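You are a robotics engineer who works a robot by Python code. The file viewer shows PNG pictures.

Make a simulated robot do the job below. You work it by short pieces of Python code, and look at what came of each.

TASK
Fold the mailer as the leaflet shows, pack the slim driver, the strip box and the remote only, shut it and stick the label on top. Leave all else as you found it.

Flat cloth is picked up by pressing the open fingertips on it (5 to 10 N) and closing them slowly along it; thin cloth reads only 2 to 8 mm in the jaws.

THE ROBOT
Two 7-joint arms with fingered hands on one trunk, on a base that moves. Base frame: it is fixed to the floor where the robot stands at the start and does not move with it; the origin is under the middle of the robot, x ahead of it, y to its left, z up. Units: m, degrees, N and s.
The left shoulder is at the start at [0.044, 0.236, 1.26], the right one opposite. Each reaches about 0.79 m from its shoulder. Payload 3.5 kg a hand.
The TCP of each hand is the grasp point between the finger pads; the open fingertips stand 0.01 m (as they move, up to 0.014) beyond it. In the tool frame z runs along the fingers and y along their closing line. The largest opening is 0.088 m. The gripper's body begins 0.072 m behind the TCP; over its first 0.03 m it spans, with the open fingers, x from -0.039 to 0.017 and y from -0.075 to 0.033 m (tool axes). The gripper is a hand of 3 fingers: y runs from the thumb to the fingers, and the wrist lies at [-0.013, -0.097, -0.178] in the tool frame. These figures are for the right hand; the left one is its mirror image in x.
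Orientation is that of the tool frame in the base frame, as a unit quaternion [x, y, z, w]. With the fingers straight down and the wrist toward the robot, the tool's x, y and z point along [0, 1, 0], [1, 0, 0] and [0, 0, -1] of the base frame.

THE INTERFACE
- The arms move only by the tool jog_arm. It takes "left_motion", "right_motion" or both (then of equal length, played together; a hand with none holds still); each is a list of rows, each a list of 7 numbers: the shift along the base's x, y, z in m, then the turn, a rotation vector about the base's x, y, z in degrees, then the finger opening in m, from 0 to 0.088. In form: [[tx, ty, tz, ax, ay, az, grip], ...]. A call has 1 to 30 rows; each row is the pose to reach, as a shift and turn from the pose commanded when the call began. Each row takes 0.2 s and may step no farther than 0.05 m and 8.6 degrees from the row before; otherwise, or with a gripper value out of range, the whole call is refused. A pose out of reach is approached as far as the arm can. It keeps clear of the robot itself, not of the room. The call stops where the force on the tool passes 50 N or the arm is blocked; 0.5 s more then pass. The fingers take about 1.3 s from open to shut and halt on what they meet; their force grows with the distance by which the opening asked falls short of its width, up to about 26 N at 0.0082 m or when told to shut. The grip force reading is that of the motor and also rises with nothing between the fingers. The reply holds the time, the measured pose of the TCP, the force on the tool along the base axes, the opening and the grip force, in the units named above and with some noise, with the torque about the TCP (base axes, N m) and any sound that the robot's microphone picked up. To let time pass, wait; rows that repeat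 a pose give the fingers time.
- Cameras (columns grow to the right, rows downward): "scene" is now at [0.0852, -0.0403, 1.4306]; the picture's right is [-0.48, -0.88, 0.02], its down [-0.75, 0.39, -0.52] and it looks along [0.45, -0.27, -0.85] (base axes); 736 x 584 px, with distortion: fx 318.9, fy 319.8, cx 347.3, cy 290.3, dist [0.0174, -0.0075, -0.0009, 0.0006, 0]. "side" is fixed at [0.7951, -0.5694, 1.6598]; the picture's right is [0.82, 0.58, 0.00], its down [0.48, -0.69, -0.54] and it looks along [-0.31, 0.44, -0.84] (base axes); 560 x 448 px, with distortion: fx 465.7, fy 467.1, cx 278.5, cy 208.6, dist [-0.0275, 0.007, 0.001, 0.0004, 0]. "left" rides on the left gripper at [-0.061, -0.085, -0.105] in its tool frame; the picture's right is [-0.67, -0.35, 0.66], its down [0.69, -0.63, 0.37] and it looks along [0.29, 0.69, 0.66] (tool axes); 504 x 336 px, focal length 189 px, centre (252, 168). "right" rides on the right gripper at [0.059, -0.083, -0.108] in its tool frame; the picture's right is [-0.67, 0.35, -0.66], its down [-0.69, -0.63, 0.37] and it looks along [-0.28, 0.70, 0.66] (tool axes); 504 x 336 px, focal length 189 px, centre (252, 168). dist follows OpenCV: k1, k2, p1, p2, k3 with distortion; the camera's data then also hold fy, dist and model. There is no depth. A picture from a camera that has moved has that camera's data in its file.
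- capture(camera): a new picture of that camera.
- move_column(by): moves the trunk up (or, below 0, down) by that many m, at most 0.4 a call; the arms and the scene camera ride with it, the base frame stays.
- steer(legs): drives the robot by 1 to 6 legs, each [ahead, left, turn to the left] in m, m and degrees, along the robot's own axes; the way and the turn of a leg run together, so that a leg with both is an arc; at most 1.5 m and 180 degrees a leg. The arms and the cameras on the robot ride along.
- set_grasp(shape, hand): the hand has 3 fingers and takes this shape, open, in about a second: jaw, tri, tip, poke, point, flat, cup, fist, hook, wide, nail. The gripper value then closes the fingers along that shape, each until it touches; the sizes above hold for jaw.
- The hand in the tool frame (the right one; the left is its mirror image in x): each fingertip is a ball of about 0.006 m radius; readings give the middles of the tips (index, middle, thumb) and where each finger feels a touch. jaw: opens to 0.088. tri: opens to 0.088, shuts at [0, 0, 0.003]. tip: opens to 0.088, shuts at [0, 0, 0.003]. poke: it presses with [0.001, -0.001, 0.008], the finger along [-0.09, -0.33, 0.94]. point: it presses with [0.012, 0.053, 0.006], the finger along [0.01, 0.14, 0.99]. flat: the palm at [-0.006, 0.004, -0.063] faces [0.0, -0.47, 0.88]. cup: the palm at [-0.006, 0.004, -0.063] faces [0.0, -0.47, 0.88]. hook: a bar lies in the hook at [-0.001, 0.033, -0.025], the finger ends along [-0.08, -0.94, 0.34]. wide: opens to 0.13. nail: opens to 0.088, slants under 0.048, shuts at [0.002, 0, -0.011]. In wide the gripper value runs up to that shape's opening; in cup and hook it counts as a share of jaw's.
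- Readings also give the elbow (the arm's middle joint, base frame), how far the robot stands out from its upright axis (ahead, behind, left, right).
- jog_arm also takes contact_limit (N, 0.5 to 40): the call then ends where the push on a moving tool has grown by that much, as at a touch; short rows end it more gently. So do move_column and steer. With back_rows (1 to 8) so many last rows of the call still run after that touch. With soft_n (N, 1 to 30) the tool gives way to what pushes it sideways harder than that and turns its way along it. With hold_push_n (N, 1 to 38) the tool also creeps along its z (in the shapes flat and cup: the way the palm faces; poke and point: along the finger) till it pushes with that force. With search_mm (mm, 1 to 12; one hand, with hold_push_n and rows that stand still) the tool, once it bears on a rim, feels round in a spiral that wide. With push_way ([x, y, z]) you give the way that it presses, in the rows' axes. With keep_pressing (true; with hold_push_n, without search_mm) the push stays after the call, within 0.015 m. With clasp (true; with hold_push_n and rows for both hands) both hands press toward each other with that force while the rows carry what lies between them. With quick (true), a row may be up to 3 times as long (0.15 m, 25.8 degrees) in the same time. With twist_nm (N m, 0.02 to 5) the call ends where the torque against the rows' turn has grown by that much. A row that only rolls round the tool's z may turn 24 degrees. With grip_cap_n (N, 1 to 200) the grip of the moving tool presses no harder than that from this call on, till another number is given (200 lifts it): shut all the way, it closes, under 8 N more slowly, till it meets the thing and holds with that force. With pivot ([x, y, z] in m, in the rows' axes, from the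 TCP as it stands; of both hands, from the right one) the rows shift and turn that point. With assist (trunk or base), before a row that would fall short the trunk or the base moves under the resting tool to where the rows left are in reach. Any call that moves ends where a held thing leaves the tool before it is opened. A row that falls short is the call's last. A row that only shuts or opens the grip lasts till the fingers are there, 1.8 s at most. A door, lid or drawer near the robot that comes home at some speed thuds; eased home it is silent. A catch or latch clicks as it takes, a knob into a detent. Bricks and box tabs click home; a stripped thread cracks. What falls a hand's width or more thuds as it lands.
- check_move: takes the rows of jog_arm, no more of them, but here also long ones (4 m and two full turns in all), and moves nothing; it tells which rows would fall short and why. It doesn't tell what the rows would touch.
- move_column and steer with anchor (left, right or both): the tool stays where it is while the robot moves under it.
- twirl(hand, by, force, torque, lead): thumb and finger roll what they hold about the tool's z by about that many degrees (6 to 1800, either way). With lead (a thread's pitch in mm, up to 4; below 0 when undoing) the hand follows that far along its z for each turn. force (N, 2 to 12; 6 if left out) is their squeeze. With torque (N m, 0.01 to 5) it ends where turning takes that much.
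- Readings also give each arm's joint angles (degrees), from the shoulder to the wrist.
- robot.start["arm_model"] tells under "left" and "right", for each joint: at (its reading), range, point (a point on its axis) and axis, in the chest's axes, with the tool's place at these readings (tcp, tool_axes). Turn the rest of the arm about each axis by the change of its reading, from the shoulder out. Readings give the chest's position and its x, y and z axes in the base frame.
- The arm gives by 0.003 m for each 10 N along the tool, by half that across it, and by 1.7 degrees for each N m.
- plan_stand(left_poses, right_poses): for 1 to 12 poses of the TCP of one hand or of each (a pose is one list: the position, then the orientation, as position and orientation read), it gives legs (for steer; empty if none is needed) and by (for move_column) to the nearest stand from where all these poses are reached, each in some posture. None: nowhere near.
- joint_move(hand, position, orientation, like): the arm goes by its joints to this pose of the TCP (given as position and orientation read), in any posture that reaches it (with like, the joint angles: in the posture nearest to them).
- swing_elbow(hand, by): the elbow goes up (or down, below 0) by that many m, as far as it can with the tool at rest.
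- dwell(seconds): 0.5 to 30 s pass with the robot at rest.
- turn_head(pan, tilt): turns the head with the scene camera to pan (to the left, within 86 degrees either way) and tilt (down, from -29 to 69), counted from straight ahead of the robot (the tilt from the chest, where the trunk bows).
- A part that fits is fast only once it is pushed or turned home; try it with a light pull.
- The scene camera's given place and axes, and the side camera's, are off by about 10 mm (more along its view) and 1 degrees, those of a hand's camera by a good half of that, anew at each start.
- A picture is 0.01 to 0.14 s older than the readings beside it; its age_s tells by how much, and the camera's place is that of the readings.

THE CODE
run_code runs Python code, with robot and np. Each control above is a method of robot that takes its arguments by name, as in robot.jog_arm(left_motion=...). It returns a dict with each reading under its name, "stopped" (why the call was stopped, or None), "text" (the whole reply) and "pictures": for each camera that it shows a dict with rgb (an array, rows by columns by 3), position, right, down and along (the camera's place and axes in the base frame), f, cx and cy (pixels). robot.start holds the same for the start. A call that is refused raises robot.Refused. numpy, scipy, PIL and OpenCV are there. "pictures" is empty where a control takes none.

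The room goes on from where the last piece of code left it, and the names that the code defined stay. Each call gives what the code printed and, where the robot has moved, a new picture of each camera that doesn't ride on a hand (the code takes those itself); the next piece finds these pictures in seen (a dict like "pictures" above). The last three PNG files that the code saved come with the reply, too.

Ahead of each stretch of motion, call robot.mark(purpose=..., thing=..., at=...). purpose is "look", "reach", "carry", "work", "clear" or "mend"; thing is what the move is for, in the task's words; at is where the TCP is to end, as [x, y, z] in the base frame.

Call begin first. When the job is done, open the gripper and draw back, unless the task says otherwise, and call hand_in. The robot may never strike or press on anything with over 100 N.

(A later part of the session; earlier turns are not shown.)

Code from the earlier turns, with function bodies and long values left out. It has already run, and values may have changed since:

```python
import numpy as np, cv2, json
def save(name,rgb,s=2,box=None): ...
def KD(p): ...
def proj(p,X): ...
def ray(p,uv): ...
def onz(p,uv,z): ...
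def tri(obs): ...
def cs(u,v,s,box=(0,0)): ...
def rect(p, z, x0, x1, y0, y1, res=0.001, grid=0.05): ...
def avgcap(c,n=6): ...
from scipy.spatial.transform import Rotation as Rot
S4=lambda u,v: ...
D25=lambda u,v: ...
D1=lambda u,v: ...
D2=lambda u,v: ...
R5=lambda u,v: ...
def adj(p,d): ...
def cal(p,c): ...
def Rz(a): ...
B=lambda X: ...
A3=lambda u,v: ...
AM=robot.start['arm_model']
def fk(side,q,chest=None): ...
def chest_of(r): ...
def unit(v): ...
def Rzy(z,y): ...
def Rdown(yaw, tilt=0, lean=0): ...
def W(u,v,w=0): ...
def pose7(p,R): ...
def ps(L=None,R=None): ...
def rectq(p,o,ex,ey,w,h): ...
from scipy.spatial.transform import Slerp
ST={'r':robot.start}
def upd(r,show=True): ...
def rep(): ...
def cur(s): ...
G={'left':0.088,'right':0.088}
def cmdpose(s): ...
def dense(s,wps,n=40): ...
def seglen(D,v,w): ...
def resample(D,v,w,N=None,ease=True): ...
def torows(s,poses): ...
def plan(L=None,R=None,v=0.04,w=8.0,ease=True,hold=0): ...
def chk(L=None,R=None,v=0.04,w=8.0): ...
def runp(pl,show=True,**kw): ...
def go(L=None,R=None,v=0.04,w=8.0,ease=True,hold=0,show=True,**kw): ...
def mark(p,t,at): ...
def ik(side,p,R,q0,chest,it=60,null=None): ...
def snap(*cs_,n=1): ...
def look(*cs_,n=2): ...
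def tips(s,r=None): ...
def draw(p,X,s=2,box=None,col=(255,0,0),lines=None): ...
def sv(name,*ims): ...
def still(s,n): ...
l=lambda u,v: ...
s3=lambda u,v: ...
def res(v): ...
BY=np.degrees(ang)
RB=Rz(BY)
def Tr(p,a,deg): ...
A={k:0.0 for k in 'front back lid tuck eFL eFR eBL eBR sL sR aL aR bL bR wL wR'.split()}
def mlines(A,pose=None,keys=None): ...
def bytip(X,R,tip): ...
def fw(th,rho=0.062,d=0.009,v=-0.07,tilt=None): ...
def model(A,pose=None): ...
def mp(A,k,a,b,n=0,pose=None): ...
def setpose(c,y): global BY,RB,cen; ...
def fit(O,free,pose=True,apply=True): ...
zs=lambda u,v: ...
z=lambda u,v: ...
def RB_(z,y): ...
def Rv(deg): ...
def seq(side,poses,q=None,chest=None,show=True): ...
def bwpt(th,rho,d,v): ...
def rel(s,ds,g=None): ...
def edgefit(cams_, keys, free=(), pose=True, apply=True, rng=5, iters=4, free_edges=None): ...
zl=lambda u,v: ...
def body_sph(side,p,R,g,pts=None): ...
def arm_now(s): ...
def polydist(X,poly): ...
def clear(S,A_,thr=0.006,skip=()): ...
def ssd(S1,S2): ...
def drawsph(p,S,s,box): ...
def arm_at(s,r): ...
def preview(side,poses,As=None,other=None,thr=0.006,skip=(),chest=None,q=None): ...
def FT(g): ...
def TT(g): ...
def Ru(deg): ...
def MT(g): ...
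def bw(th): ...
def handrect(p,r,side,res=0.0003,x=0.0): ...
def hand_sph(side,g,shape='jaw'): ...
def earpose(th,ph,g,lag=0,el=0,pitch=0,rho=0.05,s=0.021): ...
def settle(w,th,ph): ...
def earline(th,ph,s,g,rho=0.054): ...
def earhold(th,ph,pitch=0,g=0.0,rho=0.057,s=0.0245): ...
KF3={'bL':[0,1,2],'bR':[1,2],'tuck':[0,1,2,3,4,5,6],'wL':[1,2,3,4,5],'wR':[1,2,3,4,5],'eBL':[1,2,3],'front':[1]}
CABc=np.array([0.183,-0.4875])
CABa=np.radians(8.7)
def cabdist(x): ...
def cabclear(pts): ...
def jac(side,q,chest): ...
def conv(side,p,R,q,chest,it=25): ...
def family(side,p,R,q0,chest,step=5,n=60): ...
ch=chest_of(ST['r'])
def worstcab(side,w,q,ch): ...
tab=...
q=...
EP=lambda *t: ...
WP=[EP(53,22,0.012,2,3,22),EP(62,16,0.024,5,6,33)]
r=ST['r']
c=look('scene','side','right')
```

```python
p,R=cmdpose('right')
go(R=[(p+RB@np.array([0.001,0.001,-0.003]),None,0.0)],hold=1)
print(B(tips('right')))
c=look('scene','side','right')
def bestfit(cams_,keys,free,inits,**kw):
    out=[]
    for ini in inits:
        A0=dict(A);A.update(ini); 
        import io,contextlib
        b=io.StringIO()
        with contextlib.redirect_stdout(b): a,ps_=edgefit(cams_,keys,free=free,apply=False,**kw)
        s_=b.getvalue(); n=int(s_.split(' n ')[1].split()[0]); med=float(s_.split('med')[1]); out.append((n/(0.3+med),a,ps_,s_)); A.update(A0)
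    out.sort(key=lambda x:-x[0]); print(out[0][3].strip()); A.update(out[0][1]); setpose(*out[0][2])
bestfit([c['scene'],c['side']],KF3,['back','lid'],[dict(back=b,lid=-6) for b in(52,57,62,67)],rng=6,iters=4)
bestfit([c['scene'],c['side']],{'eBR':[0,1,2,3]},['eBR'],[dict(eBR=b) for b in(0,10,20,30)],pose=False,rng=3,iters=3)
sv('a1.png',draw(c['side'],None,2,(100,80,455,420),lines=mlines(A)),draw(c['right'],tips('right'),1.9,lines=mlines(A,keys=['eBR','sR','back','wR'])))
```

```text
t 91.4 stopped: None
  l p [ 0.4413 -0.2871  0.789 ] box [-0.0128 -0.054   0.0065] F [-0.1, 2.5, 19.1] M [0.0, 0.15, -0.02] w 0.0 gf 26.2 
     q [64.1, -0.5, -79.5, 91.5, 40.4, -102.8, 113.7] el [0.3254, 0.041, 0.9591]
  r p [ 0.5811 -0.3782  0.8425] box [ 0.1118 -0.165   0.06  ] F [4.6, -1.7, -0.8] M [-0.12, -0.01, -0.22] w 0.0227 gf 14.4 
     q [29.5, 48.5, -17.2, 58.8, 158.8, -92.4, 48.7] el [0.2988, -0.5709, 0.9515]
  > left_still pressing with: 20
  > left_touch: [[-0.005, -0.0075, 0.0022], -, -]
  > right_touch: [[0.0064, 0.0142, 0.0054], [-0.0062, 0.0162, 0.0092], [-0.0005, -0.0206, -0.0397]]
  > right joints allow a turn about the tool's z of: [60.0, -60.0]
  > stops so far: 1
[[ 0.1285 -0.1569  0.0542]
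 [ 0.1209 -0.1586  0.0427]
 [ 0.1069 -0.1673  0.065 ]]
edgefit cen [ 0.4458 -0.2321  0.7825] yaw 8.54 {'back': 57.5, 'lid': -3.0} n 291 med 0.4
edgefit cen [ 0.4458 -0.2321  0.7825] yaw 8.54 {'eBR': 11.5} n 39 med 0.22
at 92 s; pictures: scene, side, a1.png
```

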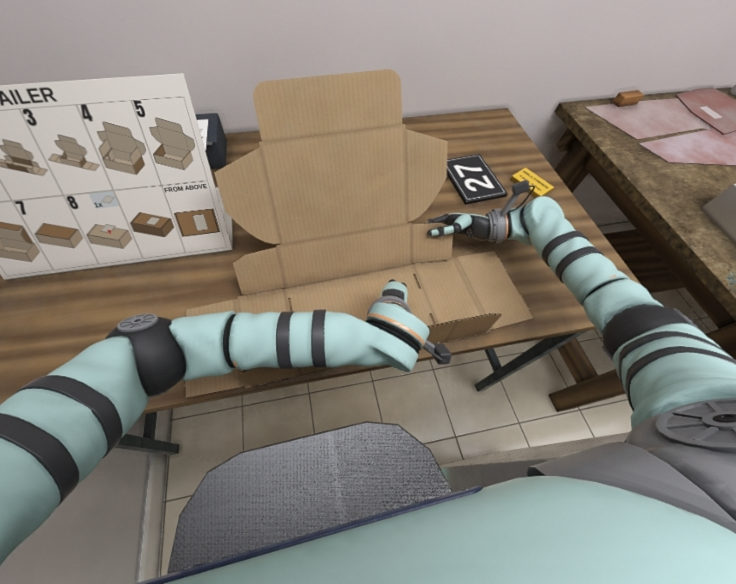

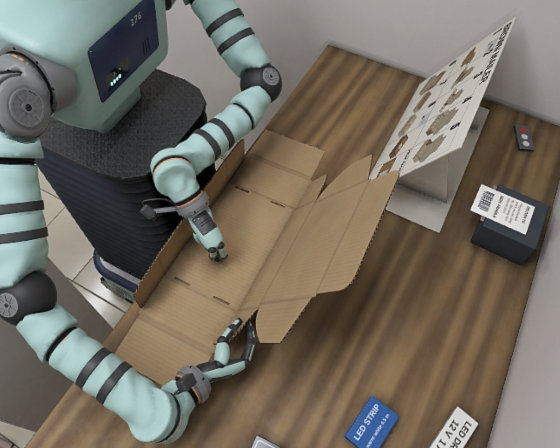

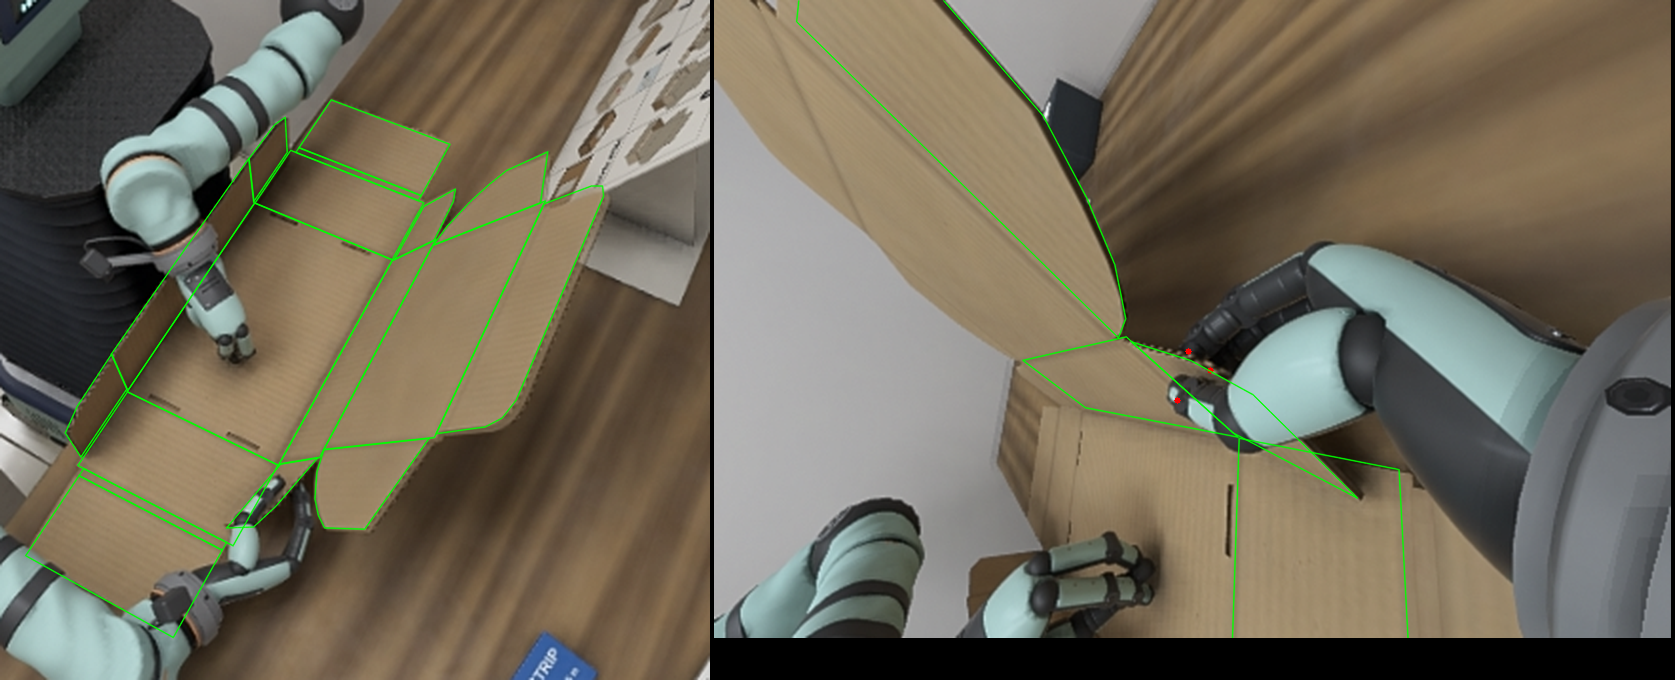

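```python
def T44(p,R): T=np.eye(4);T[:3,:3]=R;T[:3,3]=p;return T
A['back']=57;A['eBR']=13
Trel=np.linalg.inv(model(A)[0]['eBR'])@T44(*cmdpose('right'))
piv=(Trel@np.array([0,0.015,0.006,1]))[:3]; print(piv,Trel[:3,:3])
def ride(th,ph,lag=0,el=0):
    Rl=Rot.from_euler('y',lag,degrees=True).as_matrix()@Rot.from_euler('z',el,degrees=True).as_matrix()
    T=model({**A,'back':th,'eBR':ph})[0]['eBR']@T44(piv-Rl@piv,Rl)@Trel
    return (T[:3,3],T[:3,:3],0.0)
q=ST['r']['right_joint angles']
tab=[(70,9,2,0),(85,4,4,0),(100,0,6,1),(115,-2,9,2),(127,-3,12,4)]
for t in tab:
    w=ride(*t); q,pts,ok=conv('right',w[0],w[1],q,ch,80)
    F=[f for f in family('right',w[0],w[1],q,ch,6,25) if f[2]]
    print(t,'wrist',pts[5],'worst cab %.3f'%min(cabclear(f[1]) for f in F),clear(body_sph('right',w[0],w[1],0.02),{**A,'back':t[0],'eBR':t[1],'lid':0},0.008,skip=('eBR',)))
    print('    ',[(f[0][4:].round().astype(int).tolist(),round(float(f[1][3][2]),2),round(cabclear(f[1]),3)) for f in F[::max(1,len(F)//3)]])
for th in(120,127,132): print(th,clear(arm_now('left'),{**A,'back':th,'lid':0},0.01,skip=('floor',)))
```

```text
[ 0.1502 -0.1533 -0.0047] [[ 0.9975 -0.0421 -0.0561]
 [ 0.0696  0.4908  0.8685]
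 [-0.009  -0.8703  0.4925]]
(70, 9, 2, 0) wrist [ 0.5724 -0.5826  0.8568] worst cab 0.017 {}
     [([160, -101, 41], 0.94, 0.023), ([145, -116, 55], 0.91, 0.017), ([135, -136, 68], 0.89, 0.032), ([134, -160, 84], 0.9, 0.056)]
(85, 4, 4, 0) wrist [ 0.5747 -0.5848  0.8488] worst cab 0.021 {}
     [([164, -110, 32], 0.93, 0.026), ([152, -123, 43], 0.91, 0.021), ([144, -139, 56], 0.9, 0.031), ([143, -158, 70], 0.9, 0.047)]
(100, 0, 6, 1) wrist [ 0.5742 -0.5855  0.8501] worst cab 0.020 {}
     [([162, -118, 25], 0.92, 0.023), ([154, -129, 35], 0.91, 0.021), ([150, -143, 46], 0.9, 0.029), ([151, -158, 59], 0.9, 0.04)]
(115, -2, 9, 2) wrist [ 0.5639 -0.5868  0.8518] worst cab 0.012 {}
     [([163, -117, 13], 0.92, 0.013), ([156, -129, 24], 0.9, 0.012), ([152, -142, 35], 0.89, 0.019), ([154, -158, 48], 0.89, 0.031)]
(127, -3, 12, 4) wrist [ 0.5505 -0.5881  0.8552] worst cab -0.001 {}
     [([160, -116, 5], 0.91, -0.001), ([154, -128, 16], 0.89, 0.002), ([151, -143, 28], 0.88, 0.011), ([155, -158, 41], 0.88, 0.024)]
120 {'front:palm': 8, 'front:ring': 6, 'table:idxT': 0, 'table:midT': 0, 'table:thT': -1}
127 {'front:palm': 8, 'front:ring': 6, 'lid:mid': 6, 'lid:palm': 8, 'lid:fore': 6, 'tuck:fore': 6, 'wL:fore': 2, 'table:idxT': 0, 'table:midT': 0, 'table:thT': -1}
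132 {'front:palm': 8, 'front:ring': 6, 'back:mid': 7, 'lid:idx': 2, 'lid:mid': -3, 'lid:palm': -2, 'lid:ring': 5, 'lid:wrist': -8, 'lid:fore': -16, 'tuck:wrist': -9, 'tuck:fore': -16, 'wL:fore': -17, 'table:idxT': 0, 'table:midT': 0, 'table:thT': -1}
at 92 s; pictures: none, as the robot has not moved
```

```python
go(R=[ride(*t) for t in((70,9,2,0),(85,3,5,0),(102,-3,8,0))],v=0.012,w=5,hold=1)
r=ST['r'];print('cab',cabclear(fk('right',r['right_joint angles'],chest_of(r))[2]),B(tips('right')))
c=look('scene','side','right')
A['eBR']=0
bestfit([c['scene'],c['side']],KF3,['back','lid'],[dict(back=b,lid=1) for b in(90,94,98,102,106)],rng=6,iters=4)
sv('a1.png',draw(c['side'],None,2,(100,80,455,420),lines=mlines(A)),draw(c['right'],tips('right'),1.9,lines=mlines(A,keys=['eBR','sR','back','wR'])))
```

```text
t 94.9 stopped: None
  l p [ 0.4425 -0.2862  0.7885] box [-0.0113 -0.053   0.006 ] F [-2.3, -0.6, 18.8] M [-0.01, 0.17, -0.05] w 0.0 gf 25.8 
     q [64.1, -0.5, -79.5, 91.5, 40.4, -102.7, 113.7] el [0.3272, 0.0427, 0.9568]
  r p [ 0.542  -0.3836  0.8459] box [ 0.0726 -0.1641  0.0634] F [4.8, -0.4, 1.7] M [0.04, -0.16, -0.22] w 0.0127 gf 25.7 
     q [32.3, 33.6, 9.7, 49.7, 159.0, -130.7, 33.2] el [0.3111, -0.5154, 0.919]
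  > left_still pressing with: 20
  > left_touch: [[-0.0054, -0.0073, 0.0012], -, -]
  > right_touch: [[0.0035, 0.0057, 0.0027], [-0.0127, 0.0099, 0.0082], [0.0018, 0.001, -0.002]]
  > right joints allow a turn about the tool's z of: [100.0, -10.0]
  > stops so far: 1
cab 0.02900988294002517 [[ 0.0784 -0.1592  0.0669]
 [ 0.0833 -0.1556  0.0541]
 [ 0.0701 -0.1664  0.0632]]
edgefit cen [ 0.4446 -0.2316  0.7825] yaw 8.36 {'back': 106.2, 'lid': -3.3} n 282 med 0.42
at 95 s; pictures: scene, side, a1.png
```

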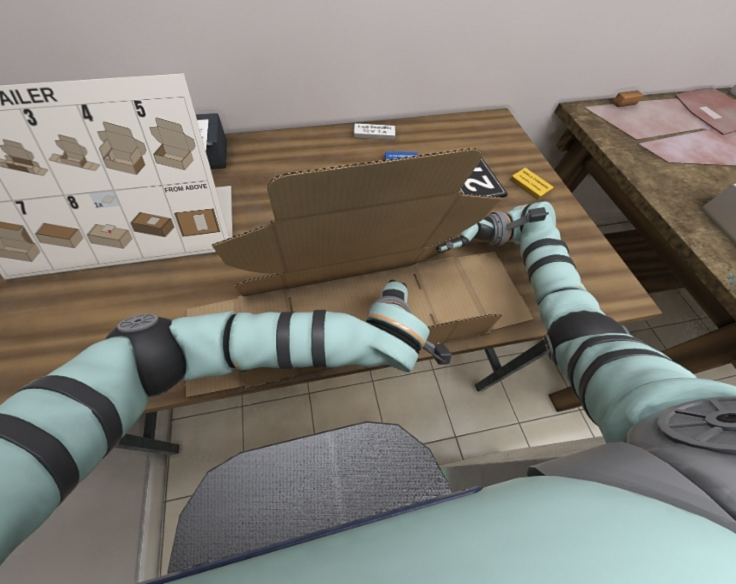

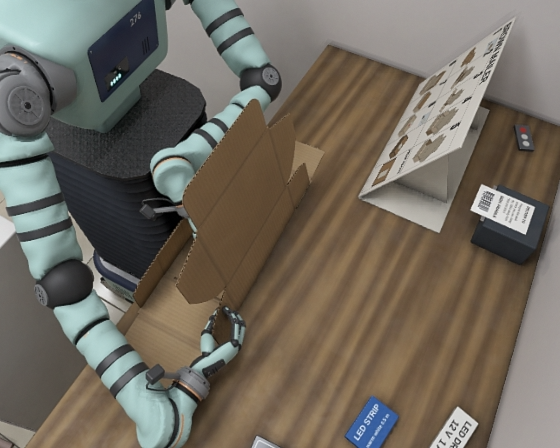

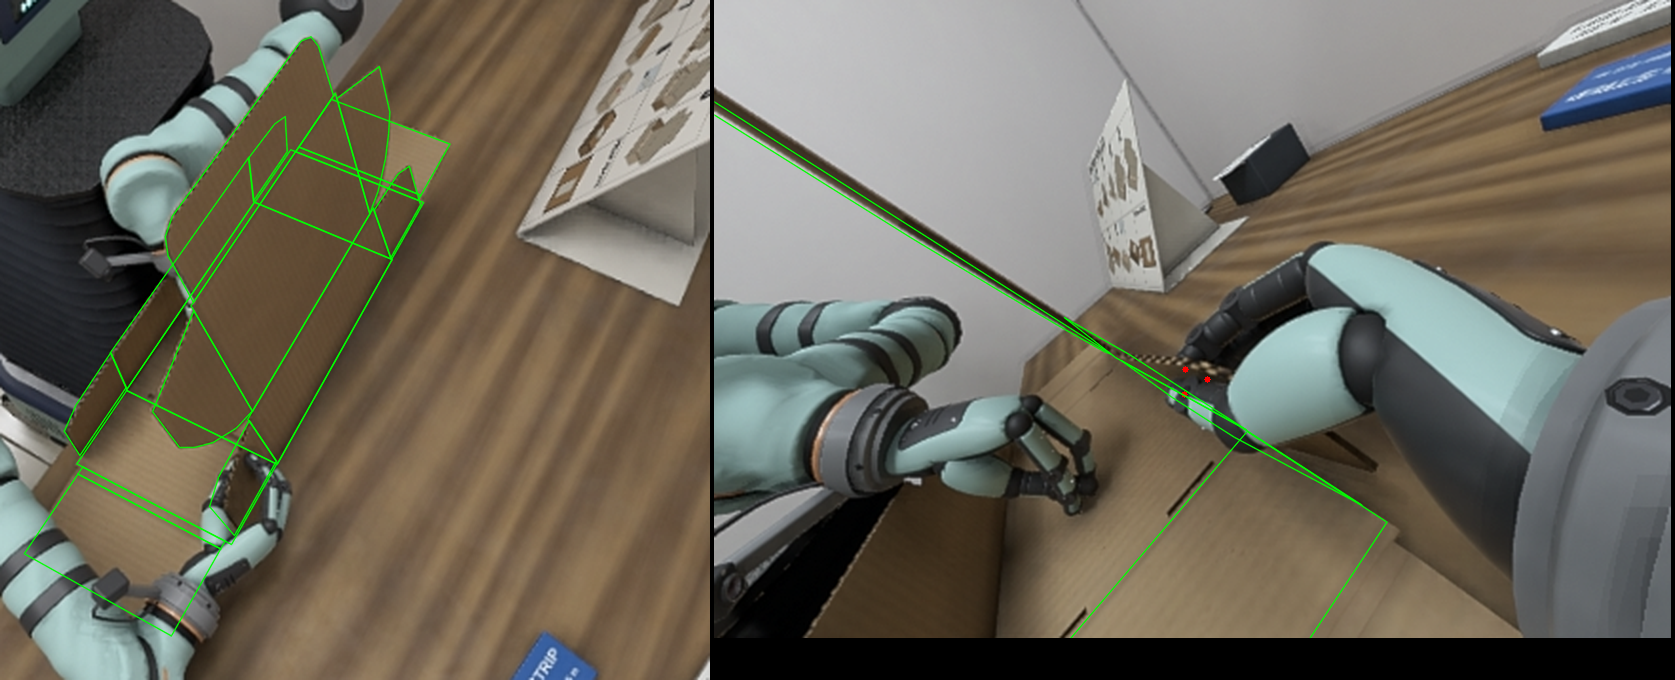

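```python
go(R=[ride(*t) for t in((115,-5,11,1),(126.5,-7,14,2))],v=0.01,w=5,hold=1)
r=ST['r'];print('cab',cabclear(fk('right',r['right_joint angles'],chest_of(r))[2]),B(tips('right')))
c=look('scene','side','right')
A['eBR']=-10
bestfit([c['scene'],c['side']],KF3,['back','lid'],[dict(back=b,lid=l_) for b in(124,128,132) for l_ in(-6,0)],rng=6,iters=4)
sv('a1.png',draw(c['side'],None,2,(70,60,425,400),lines=mlines(A)),draw(c['right'],tips('right'),1.9,lines=mlines(A,keys=['eBR','sR','back','wR'])))
```

```text
t 96.3 stopped: None
  l p [ 0.4422 -0.2861  0.7886] box [-0.0103 -0.0535  0.0061] F [1.7, -2.0, 21.0] M [-0.06, 0.17, 0.0] w 0.0 gf 25.7 
     q [64.1, -0.6, -79.6, 91.3, 40.2, -102.5, 113.7] el [0.324, 0.0436, 0.9606]
  r p [ 0.5187 -0.3883  0.839 ] box [ 0.0505 -0.1658  0.0565] F [6.4, 3.6, 10.4] M [0.45, -0.22, -0.23] w 0.0128 gf 25.6 
     q [27.5, 32.1, 14.2, 59.3, 156.7, -133.2, 20.8] el [0.2888, -0.5188, 0.9069]
  > left_still pressing with: 20
  > left_touch: [[-0.0051, -0.0073, 0.0016], -, -]
  > right_touch: [[0.0027, 0.0053, 0.0035], [-0.0142, 0.0122, 0.0075], [0.0004, 0.0011, -0.0015]]
  > right joints allow a turn about the tool's z of: [140.0, -10.0]
  > stops so far: 1
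cab 0.01314316006667296 [[ 0.0535 -0.1598  0.0624]
 [ 0.0646 -0.1574  0.0509]
 [ 0.0486 -0.1678  0.054 ]]
edgefit cen [ 0.4424 -0.2319  0.7825] yaw 8.13 {'back': 126.9, 'lid': -0.5} n 247 med 0.43
at 96 s; pictures: scene, side, a1.png
```

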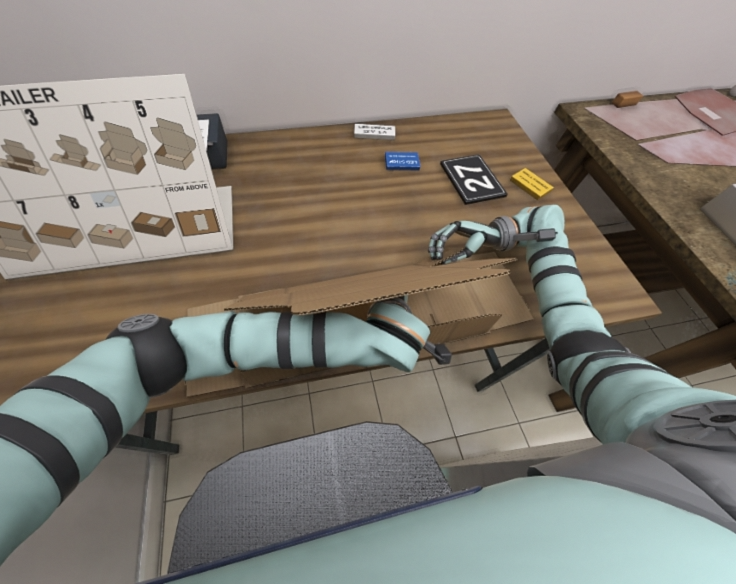

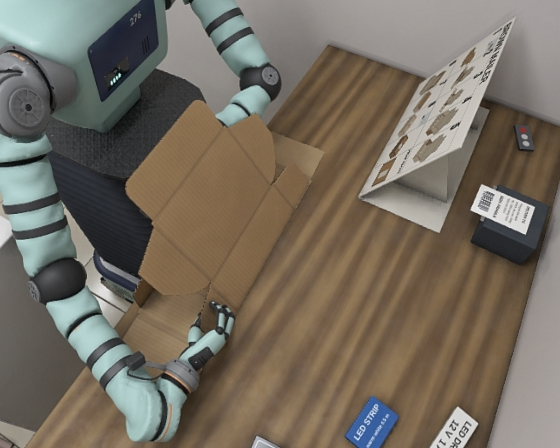

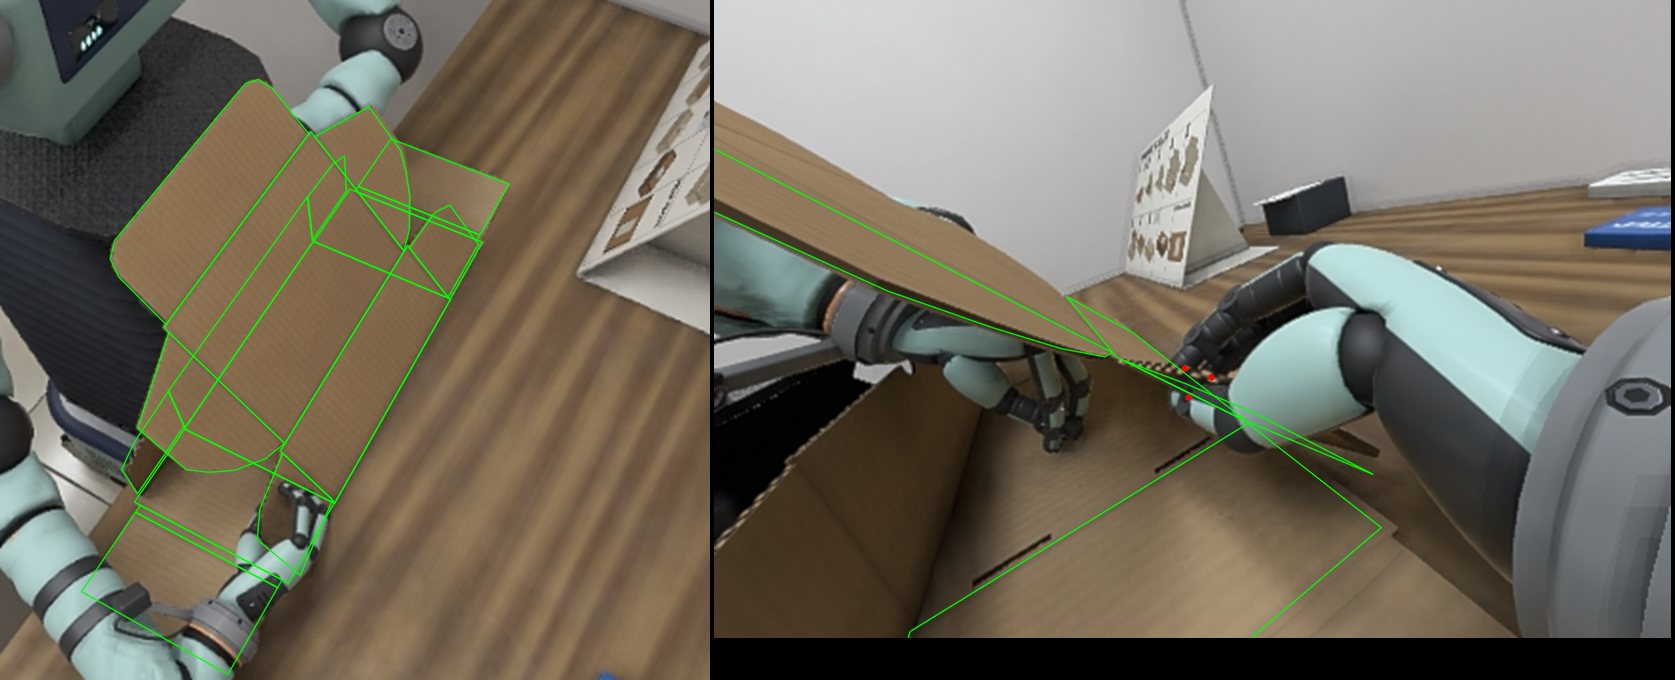

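```python
def track(side,poses,q=None,chest=None,sub=3):
    # min-norm tracking with joint stops: predicts the arm's posture along a path
    q=np.array(ST['r'][side+'_joint angles'] if q is None else q,float); chest=chest or chest_of(ST['r']); lo,hi=np.array(AM[side]['range']).T; out=[]
    for w in poses:
        for k in range(14):
            pp,RR,pts,J=jac(side,q,chest); e=np.r_[w[0]-pp,0.2*Rot.from_matrix(w[1]@RR.T).as_rotvec()]
            if np.linalg.norm(e)<3e-4: break
            act=np.ones(7,bool)
            for _ in range(3):
                Ja=J*act; dq=np.degrees(Ja.T@np.linalg.solve(Ja@Ja.T+1e-4*np.eye(6),e))
                bad=act&(((q>=hi)&(dq>0))|((q<=lo)&(dq<0)))
                if not bad.any(): break
                act&=~bad
            q=np.clip(q+dq*min(1,5/max(abs(dq).max(),1e-9)),np.minimum(lo,q),np.maximum(hi,q))
        out.append((q.copy(),pts,float(np.linalg.norm(e))))
    return out
def wallclear(pts): return min(min((0.434+0.11*(x[0]-0.35))-x[1]-r for x,r in((pts[3],0.064),(pts[5],0.05))),9)
def pv(L=None,R=None,As=None,thr=0.004,skip=('floor',),step=2,**kw):
    pl=plan(L,R,**kw); tr={s:track(s,x) for s,x in pl.items()}; n=len(list(pl.values())[0])
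    for i in list(range(step-1,n-1,step))+[n-1]:
        S={}; line='%d'%i
        for s in pl:
            q,pts,e=tr[s][i]; w=pl[s][i]; S[s]=body_sph(s,w[0],w[1],w[2],pts)
            a={**A,**(As(i/(n-1.0)) if callable(As) else (As or {}))}
            line+=' | %s %s el%s %s %s %s'%(s[0],q.round().astype(int),pts[3].round(2),'MISS%.3f'%e if e>0.002 else '','cab %.3f'%cabclear(pts) if s=='right' else 'wall %.2f'%wallclear(pts),clear(S[s],a,thr,skip))
        for s in('left','right'):
            if s not in S: S[s]=arm_now(s)
        d=ssd(S['left'],S['right']); print(line,d if d[2]<30 else '')
    return pl
back=[ride(*t) for t in((115,-5,11,1),(100,-3,7,0),(84,-1,3,0))]
pe,Re_=back[-1][:2]
out=[(pe+Re_@np.array([0,-0.012,-0.008]),Re_,0.06),(pe+Re_@np.array([0,-0.018,-0.06])+[0,0,0.02],Re_,0.06),(pe+Re_@np.array([0,-0.018,-0.075])+[0,0,0.06],Re_,0.04)]
pl=pv(R=back+out,As=dict(back=87,eBR=25,lid=0),skip=('floor','eBR','back'),v=0.02)
```

```text
1 | r [  30   33   11   53  159 -132   28] el[ 0.3  -0.52  0.91]  cab 0.021 {} 
3 | r [  34   35    7   46  159 -129   37] el[ 0.32 -0.52  0.93]  cab 0.034 {} 
5 | r [  35   36    5   43  159 -128   41] el[ 0.32 -0.52  0.93]  cab 0.039 {} 
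7 | r [  35   36    5   43  161 -129   42] el[ 0.32 -0.52  0.93]  cab 0.038 {} 
9 | r [  37   38    5   38  163 -133   43] el[ 0.33 -0.52  0.94]  cab 0.048 {} 
11 | r [  53   41    9    8  163 -151   43] el[ 0.38 -0.51  1.  ] MISS0.003 cab 0.093 {} 
13 | r [  55   43   16   11  164 -157   53] el[ 0.39 -0.52  1.02] MISS0.002 cab 0.106 {} 
14 | r [  55   43   17   11  164 -159   56] el[ 0.39 -0.52  1.02]  cab 0.108 {}
at 96 s; pictures: none, as the robot has not moved
```

```python
def slerpR(Ra,Rb,t): return Slerp([0,1],Rot.from_matrix([Ra,Rb]))(t).as_matrix()
Rear=Rdown(BY+70,30)
out=[(pe+RB@np.array([-0.014,-0.012,0]),Re_,0.055),(pe+RB@np.array([-0.026,-0.06,0.012]),slerpR(Re_,Rear,0.2),0.055),(W(0.07,-0.26,0.10),slerpR(Re_,Rear,0.7),0.02),(W(0.09,-0.26,0.10),Rear,0.0)]
pl=pv(R=back+out,As=dict(back=87,eBR=25,lid=0),skip=('floor','back'),v=0.02,step=3)
mark('work','mailer back wall',pe)
go(R=back,v=0.015,show=False)
mark('clear','mailer back wall',out[-1][0])
go(R=out,v=0.02)
c=look('scene','side','right')
A['eBR']=25
bestfit([c['scene'],c['side']],KF3,['back','lid','front'],[dict(back=b,lid=l_) for b in(82,86,90) for l_ in(-3,1)],rng=6,iters=4)
bestfit([c['scene'],c['side']],{'eBR':[0,1,2,3]},['eBR'],[dict(eBR=b) for b in(10,20,30)],pose=False,rng=3,iters=3)
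sv('a1.png',draw(c['side'],None,2,(100,80,455,420),lines=mlines(A)),draw(c['scene'],None,2,(170,70,570,410),lines=mlines(A)))
```

```text
2 | r [  32   34    9   49  159 -131   33] el[ 0.31 -0.52  0.92]  cab 0.028 {'eBR:idxT': -4, 'eBR:idx': 4, 'eBR:midT': -6, 'eBR:thT': 2, 'eBR:th': -8} 
5 | r [  34   36    5   44  160 -128   42] el[ 0.32 -0.52  0.93]  cab 0.036 {'eBR:thT': -6, 'eBR:th': 2} 
8 | r [  32   37    6   46  161 -130   41] el[ 0.31 -0.53  0.93]  cab 0.031 {'eBR:th': 0} 
11 | r [  33   42   11   47  162 -138   28] el[ 0.31 -0.55  0.95]  cab 0.038 {} 
14 | r [  31   41   19   56  155 -139   14] el[ 0.31 -0.55  0.94]  cab 0.032 {} 
17 | r [  30   39   28   65  150 -142    1] el[ 0.3  -0.55  0.93]  cab 0.024 {} 
20 | r [  31   32   38   73  142 -145  -15] el[ 0.3  -0.52  0.92]  cab 0.022 {} 
21 | r [  31   31   39   74  141 -146  -17] el[ 0.3  -0.52  0.91]  cab 0.022 {} 
t 101.9 stopped: None
  l p [ 0.4424 -0.2863  0.7885] box [-0.0077 -0.0539  0.006 ] F [-0.1, 1.3, 20.1] M [-0.04, 0.2, 0.0] w 0.0 gf 26.2 
     q [64.1, -0.6, -79.5, 91.4, 40.3, -102.6, 113.6] el [0.3258, 0.0402, 0.9595]
  r p [ 0.5672 -0.4766  0.8813] box [ 0.089  -0.2599  0.0988] F [0.1, 0.1, 0.6] M [-0.01, 0.01, 0.03] w 0.0 gf 0.1 
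     q [28.8, 32.3, 36.4, 76.3, 139.3, -139.5, -20.7] el [0.2921, -0.5245, 0.9105]
  > left_still pressing with: 20
  > left_touch: [[-0.0052, -0.0064, 0.002], -, -]
  > right joints allow a turn about the tool's z of: [140.0, -30.0]
  > stops so far: 1
edgefit cen [ 0.445  -0.2317  0.7825] yaw 8.15 {'back': 84.5, 'lid': -2.0, 'front': 91.6} n 321 med 0.41
edgefit cen [ 0.445  -0.2317  0.7825] yaw 8.15 {'eBR': 9.4} n 39 med 0.24
at 102 s; pictures: scene, side, a1.png
```

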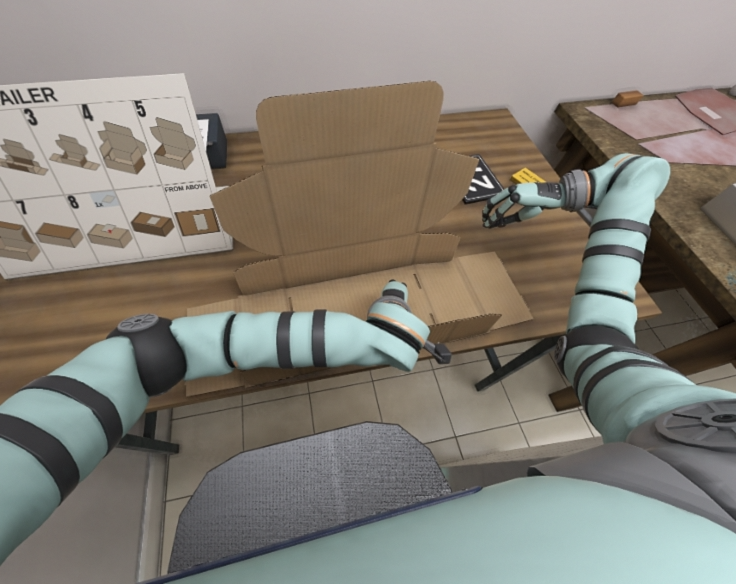

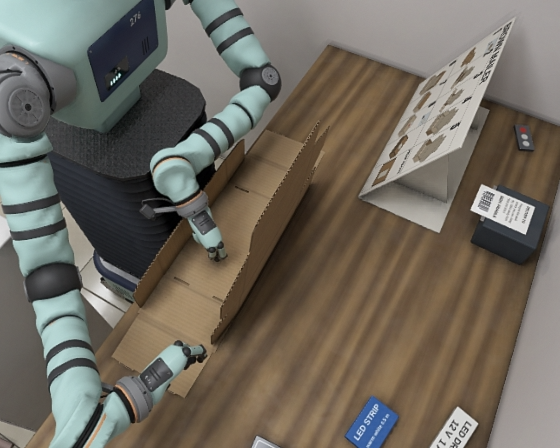

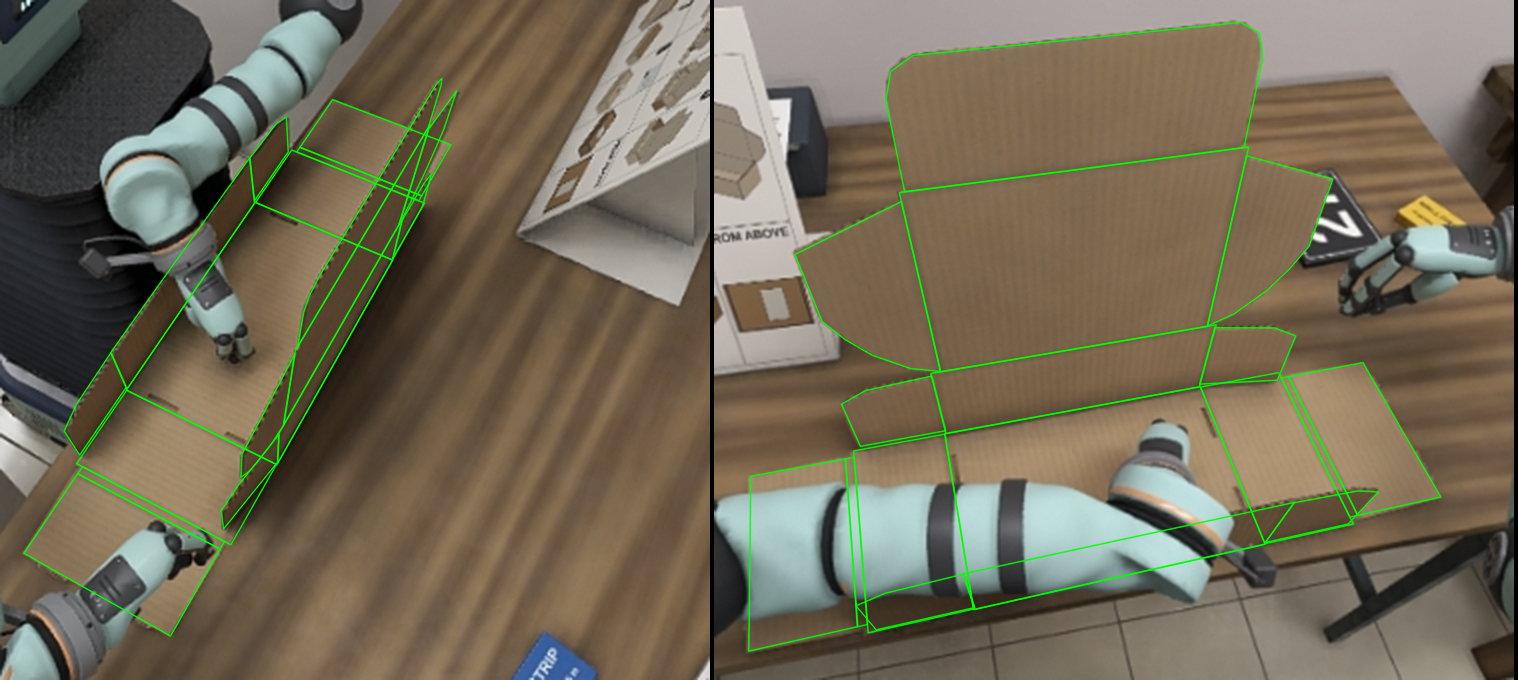

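```python
print(Rdown(0,0,20))
mark('reach','mailer ears',cur('right')[0])
r=upd(robot.swing_elbow(hand='right',by=0.17))
G['left']=0.0
RP=Rdown(BY,-15,25)
print('wrist',B(W(-0.087,0.03,0.06)+RP@np.array([0.013,-0.097,-0.178])))
def fwp(d,g,v=0.035): return (W(-0.0855,v,0.06)-RP[:,2]*d,RP,g)
L1=[(W(0.0,-0.045,0.06),None,0.0),(W(-0.025,0.0,0.115),slerpR(cur('left')[1],RP,0.6),0.03),(W(-0.082,0.05,0.112),RP,0.04),fwp(0,0.03)]
pl=pv(L=L1,v=0.03)
```

```text
[[ 0.      1.      0.    ]
 [ 0.9397  0.      0.342 ]
 [ 0.342   0.     -0.9397]]
t 103.2 stopped: None
  l p [ 0.4424 -0.2863  0.7885] box [-0.0103 -0.0537  0.006 ] F [-1.7, 1.0, 19.8] M [-0.02, 0.18, 0.01] w 0.0 gf 25.6 
     q [64.1, -0.6, -79.6, 91.3, 40.2, -102.4, 113.6] el [0.324, 0.0469, 0.9571]
  r p [ 0.5657 -0.4783  0.8803] box [ 0.0845 -0.2612  0.0978] F [0.3, 0.5, 0.5] M [-0.03, 0.03, 0.01] w 0.0 gf 25.7 
     q [20.4, 69.6, -13.4, 75.7, 163.2, -84.7, -64.5] el [0.2579, -0.6435, 1.0296]
  > left_still pressing with: 20
  > left_touch: [[-0.0052, -0.0073, 0.002], -, -]
  > right hand out of reach, approached as far as the arm can: row 1
  > stops so far: 1
wrist [-0.1375 -0.0334  0.2462]
1 | l [  66    1  -75   95   45 -107  112] el[0.33 0.05 0.97]  wall 0.32 {} 
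3 | l [  65   -3  -65   97   62 -133  119] el[0.33 0.03 0.97]  wall 0.34 {} 
5 | l [  78   -3  -66   96  107 -163  153] el[0.36 0.02 1.02]  wall 0.35 {} 
7 | l [  93    1  -78   99  129 -155  166] el[0.38 0.02 1.09]  wall 0.36 {} 
9 | l [  88   -2  -82   95  126 -155  167] el[0.37 0.01 1.06]  wall 0.37 {} 
10 | l [  85   -4  -82   93  123 -156  166] el[0.36 0.   1.05]  wall 0.37 {}
at 103 s; pictures: scene, side
```

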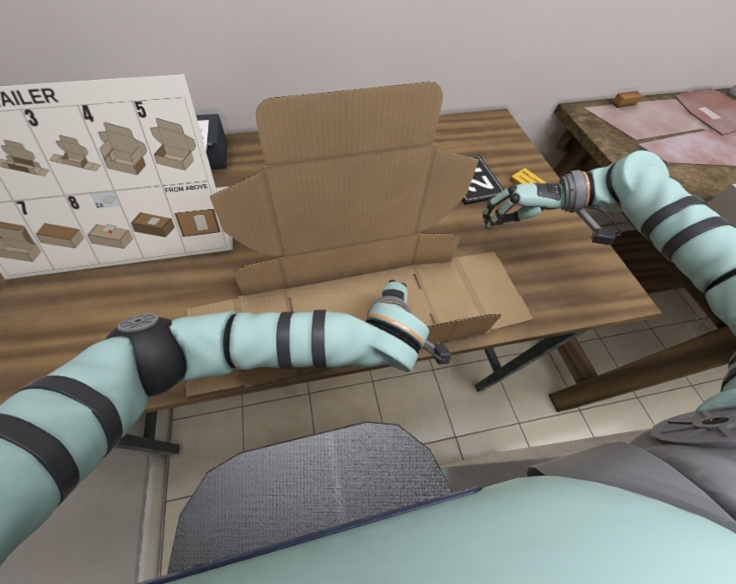

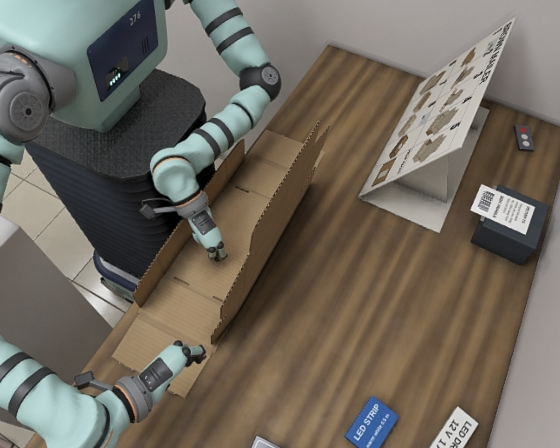

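```python
RP=Rdown(BY,-15,-25)
L1=[(W(0.0,-0.045,0.06),None,0.0),(W(-0.025,0.01,0.115),slerpR(cur('left')[1],RP,0.6),0.03),(W(-0.078,0.055,0.108),RP,0.04),fwp(0,0.03)]
pl=pv(L=L1,v=0.03)
t=robot.check_move(left_motion=torows('left',pl['left']))['text']; print(t[:300])
if t.startswith('every'):
    mark('reach','mailer front wall (hold)',L1[-1][0])
    runp(pl,show=False)
    go(L=[(None,None,0.0)],hold=1)
    print(B(tips('left')))
    c=look('left','scene')
    sv('a1.png',draw(c['left'],tips('left'),1.6,lines=mlines(A,keys=['front','eFR','floor'])))
```

```text
1 | l [  66    1  -75   95   45 -107  112] el[0.33 0.05 0.97]  wall 0.32 {} 
3 | l [  62    4  -66  105   54 -118  119] el[0.33 0.07 0.96]  wall 0.30 {} 
5 | l [  56    6  -56  115   67 -131  131] el[0.31 0.09 0.94]  wall 0.28 {} 
7 | l [  47   10  -55  127   73 -139  145] el[0.28 0.11 0.91]  wall 0.25 {} 
9 | l [  42   11  -60  126   62 -129  141] el[0.25 0.12 0.89]  wall 0.24 {} 
10 | l [  42   11  -61  124   59 -125  140] el[0.25 0.12 0.89]  wall 0.24 {} 
every row is in reach
left fingertips at the last pose, as now bent (base frame): [[0.347, -0.212, 0.846], [0.348, -0.201, 0.838], [0.361, -0.205, 0.839]]
t 109.4 stopped: None
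  l p [ 0.3527 -0.2101  0.8417] box [-0.0883  0.0345  0.0592] F [0.1, -1.0, -0.3] M [0.03, 0.01, -0.02] w 0.0 gf 26.2 
     q [46.6, 13.5, -65.2, 125.3, 61.6, -124.3, 145.8] el [0.2742, 0.1298, 0.9029]
  r p [ 0.5668 -0.4779  0.8803] box [ 0.0857 -0.261   0.0978] F [-0.2, 0.3, 0.4] M [0.0, -0.01, -0.01] w 0.0 gf 26.1 
     q [20.2, 69.8, -13.0, 76.1, 163.4, -84.6, -64.4] el [0.2555, -0.6431, 1.0326]
  > left_mean force: [0.22, 0.02, 0.03]
  > right_mean force: [0.08, -0.15, -0.05]
  > left joints allow a turn about the tool's z of: [230.0, -20.0]
  > stops so far: 1
[[-0.0889  0.0295  0.0598]
 [-0.0901  0.0437  0.0531]
 [-0.0852  0.0369  0.0582]]
at 109 s; pictures: scene, side, a1.png
```

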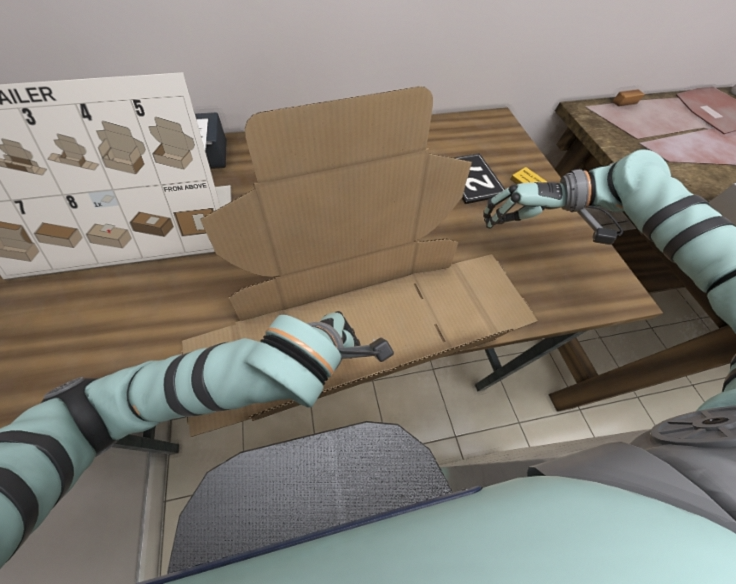

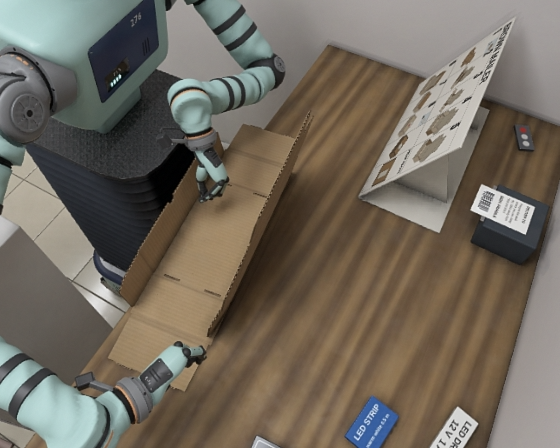

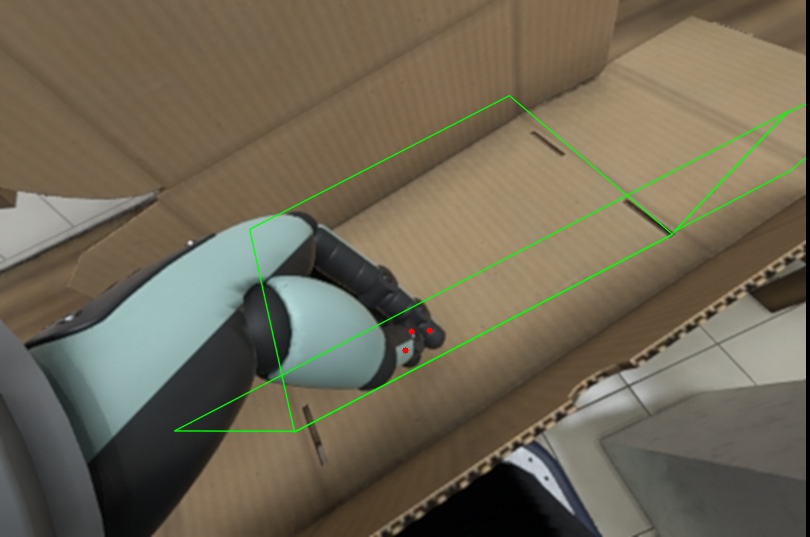

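```python
c=look('scene','side','left')
KF4={'bL':[0,1,2],'bR':[0,1,2],'tuck':[0,1,2,3,4,5,6],'wL':[1,2,3,4,5],'wR':[1,2,3,4,5],'eBL':[1,2,3],'front':[1],'eFR':[1,2,3]}
fit([(c['scene'],'bR',(.0805,-.3125),(494,256)),(c['scene'],'bR',(-.0805,-.3125),(537,322)),(c['scene'],'bL',(.0805,.3125),(182,341)),(c['scene'],'bL',(-.0805,.3125),(189,435)),(c['side'],'bR',(-.0805,-.3125),(108,358)),(c['side'],'bR',(.0805,-.3125),(184,390))],[])
bestfit([c['scene'],c['side']],KF4,['back','lid','front'],[dict(front=f) for f in(80,86,92)],rng=5,iters=4)
sv('a1.png',draw(c['side'],None,2,(70,80,425,420),lines=mlines(A)),draw(c['scene'],None,2,(160,70,570,450),lines=mlines(A)))
print(B(tips('left')))
```

```text
fit shift mm/deg [-34.9  -2.8   4.9] {} res [-2.3 -1.3  0.2 -0.4  0.1 -1.4  0.6  0.6 -1.2 -2.1 -0.2 -0.2]
edgefit cen [ 0.4101 -0.2361  0.7825] yaw 13.49 {'back': 78.5, 'lid': 2.2, 'front': 83.2} n 315 med 0.54
[[-0.0509  0.0338  0.0598]
 [-0.0507  0.048   0.0531]
 [-0.0464  0.0408  0.0582]]
at 109 s; pictures: a1.png
```

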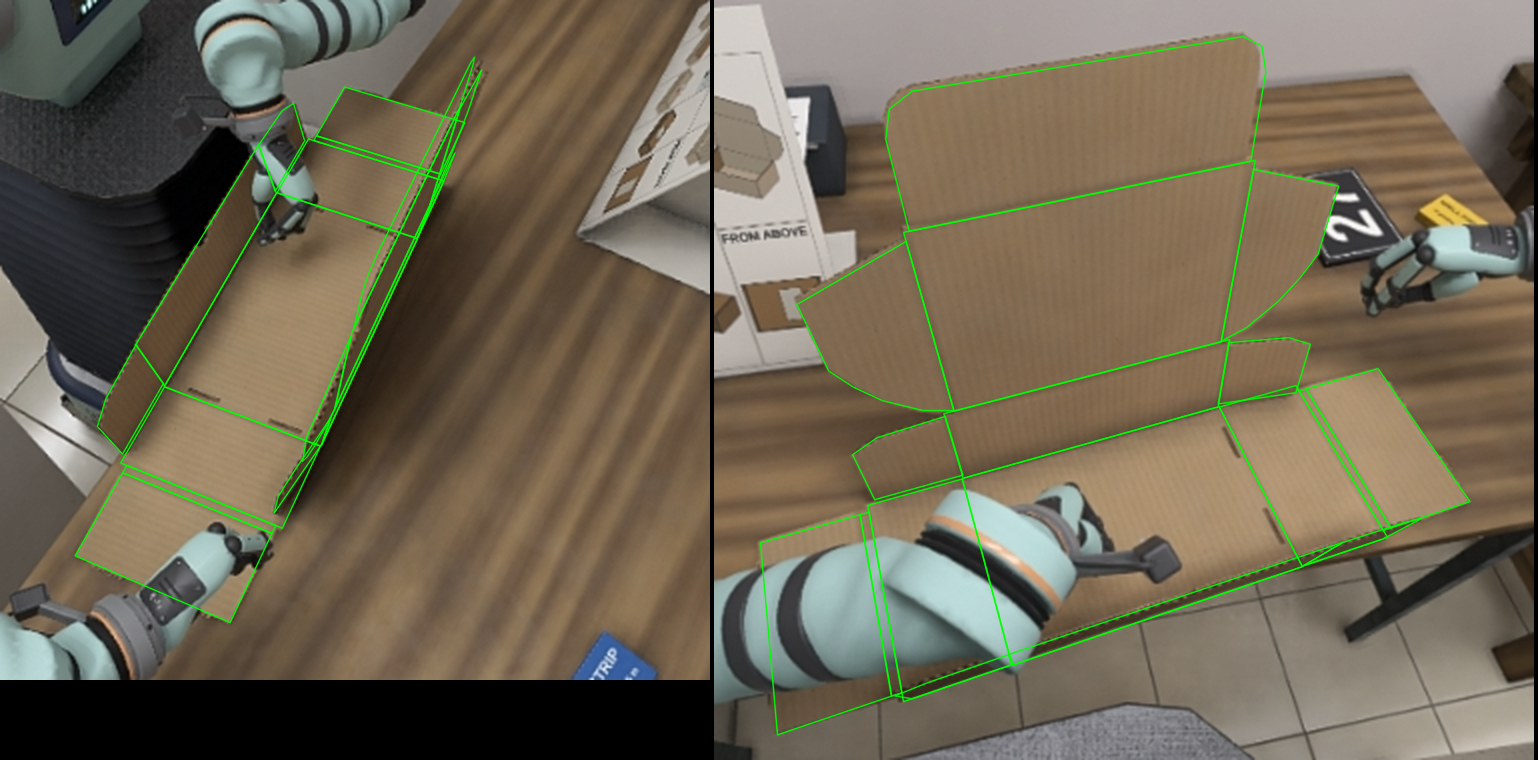

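```python
c=look('scene','side','left','right',n=3)
sv('a1.png',draw(c['left'],None,1.7,lines=mlines(A)),draw(c['right'],None,1.7,lines=mlines(A)))
sv('a2.png',draw(c['side'],None,5,(100,180,240,330),lines=mlines(A,keys=['front','eFR','floor','sR'])),draw(c['side'],None,5,(195,100,330,350),lines=mlines(A,keys=['back','tuck','wR','wL','eBR']))[:,:,:])
print(ST['r']['left_fingertips'],ST['r']['right_fingertips'])
```

```text
[[-0.0047, -0.0008, 0.0017], [0.011, -0.0001, 0.0019], [0.0022, 0.0033, -0.0009]] [[0.0046, -0.0027, 0.0017], [-0.0091, 0.0, 0.0025], [-0.0017, 0.001, 0.0]]
at 109 s; pictures: a1.png, a2.png
```

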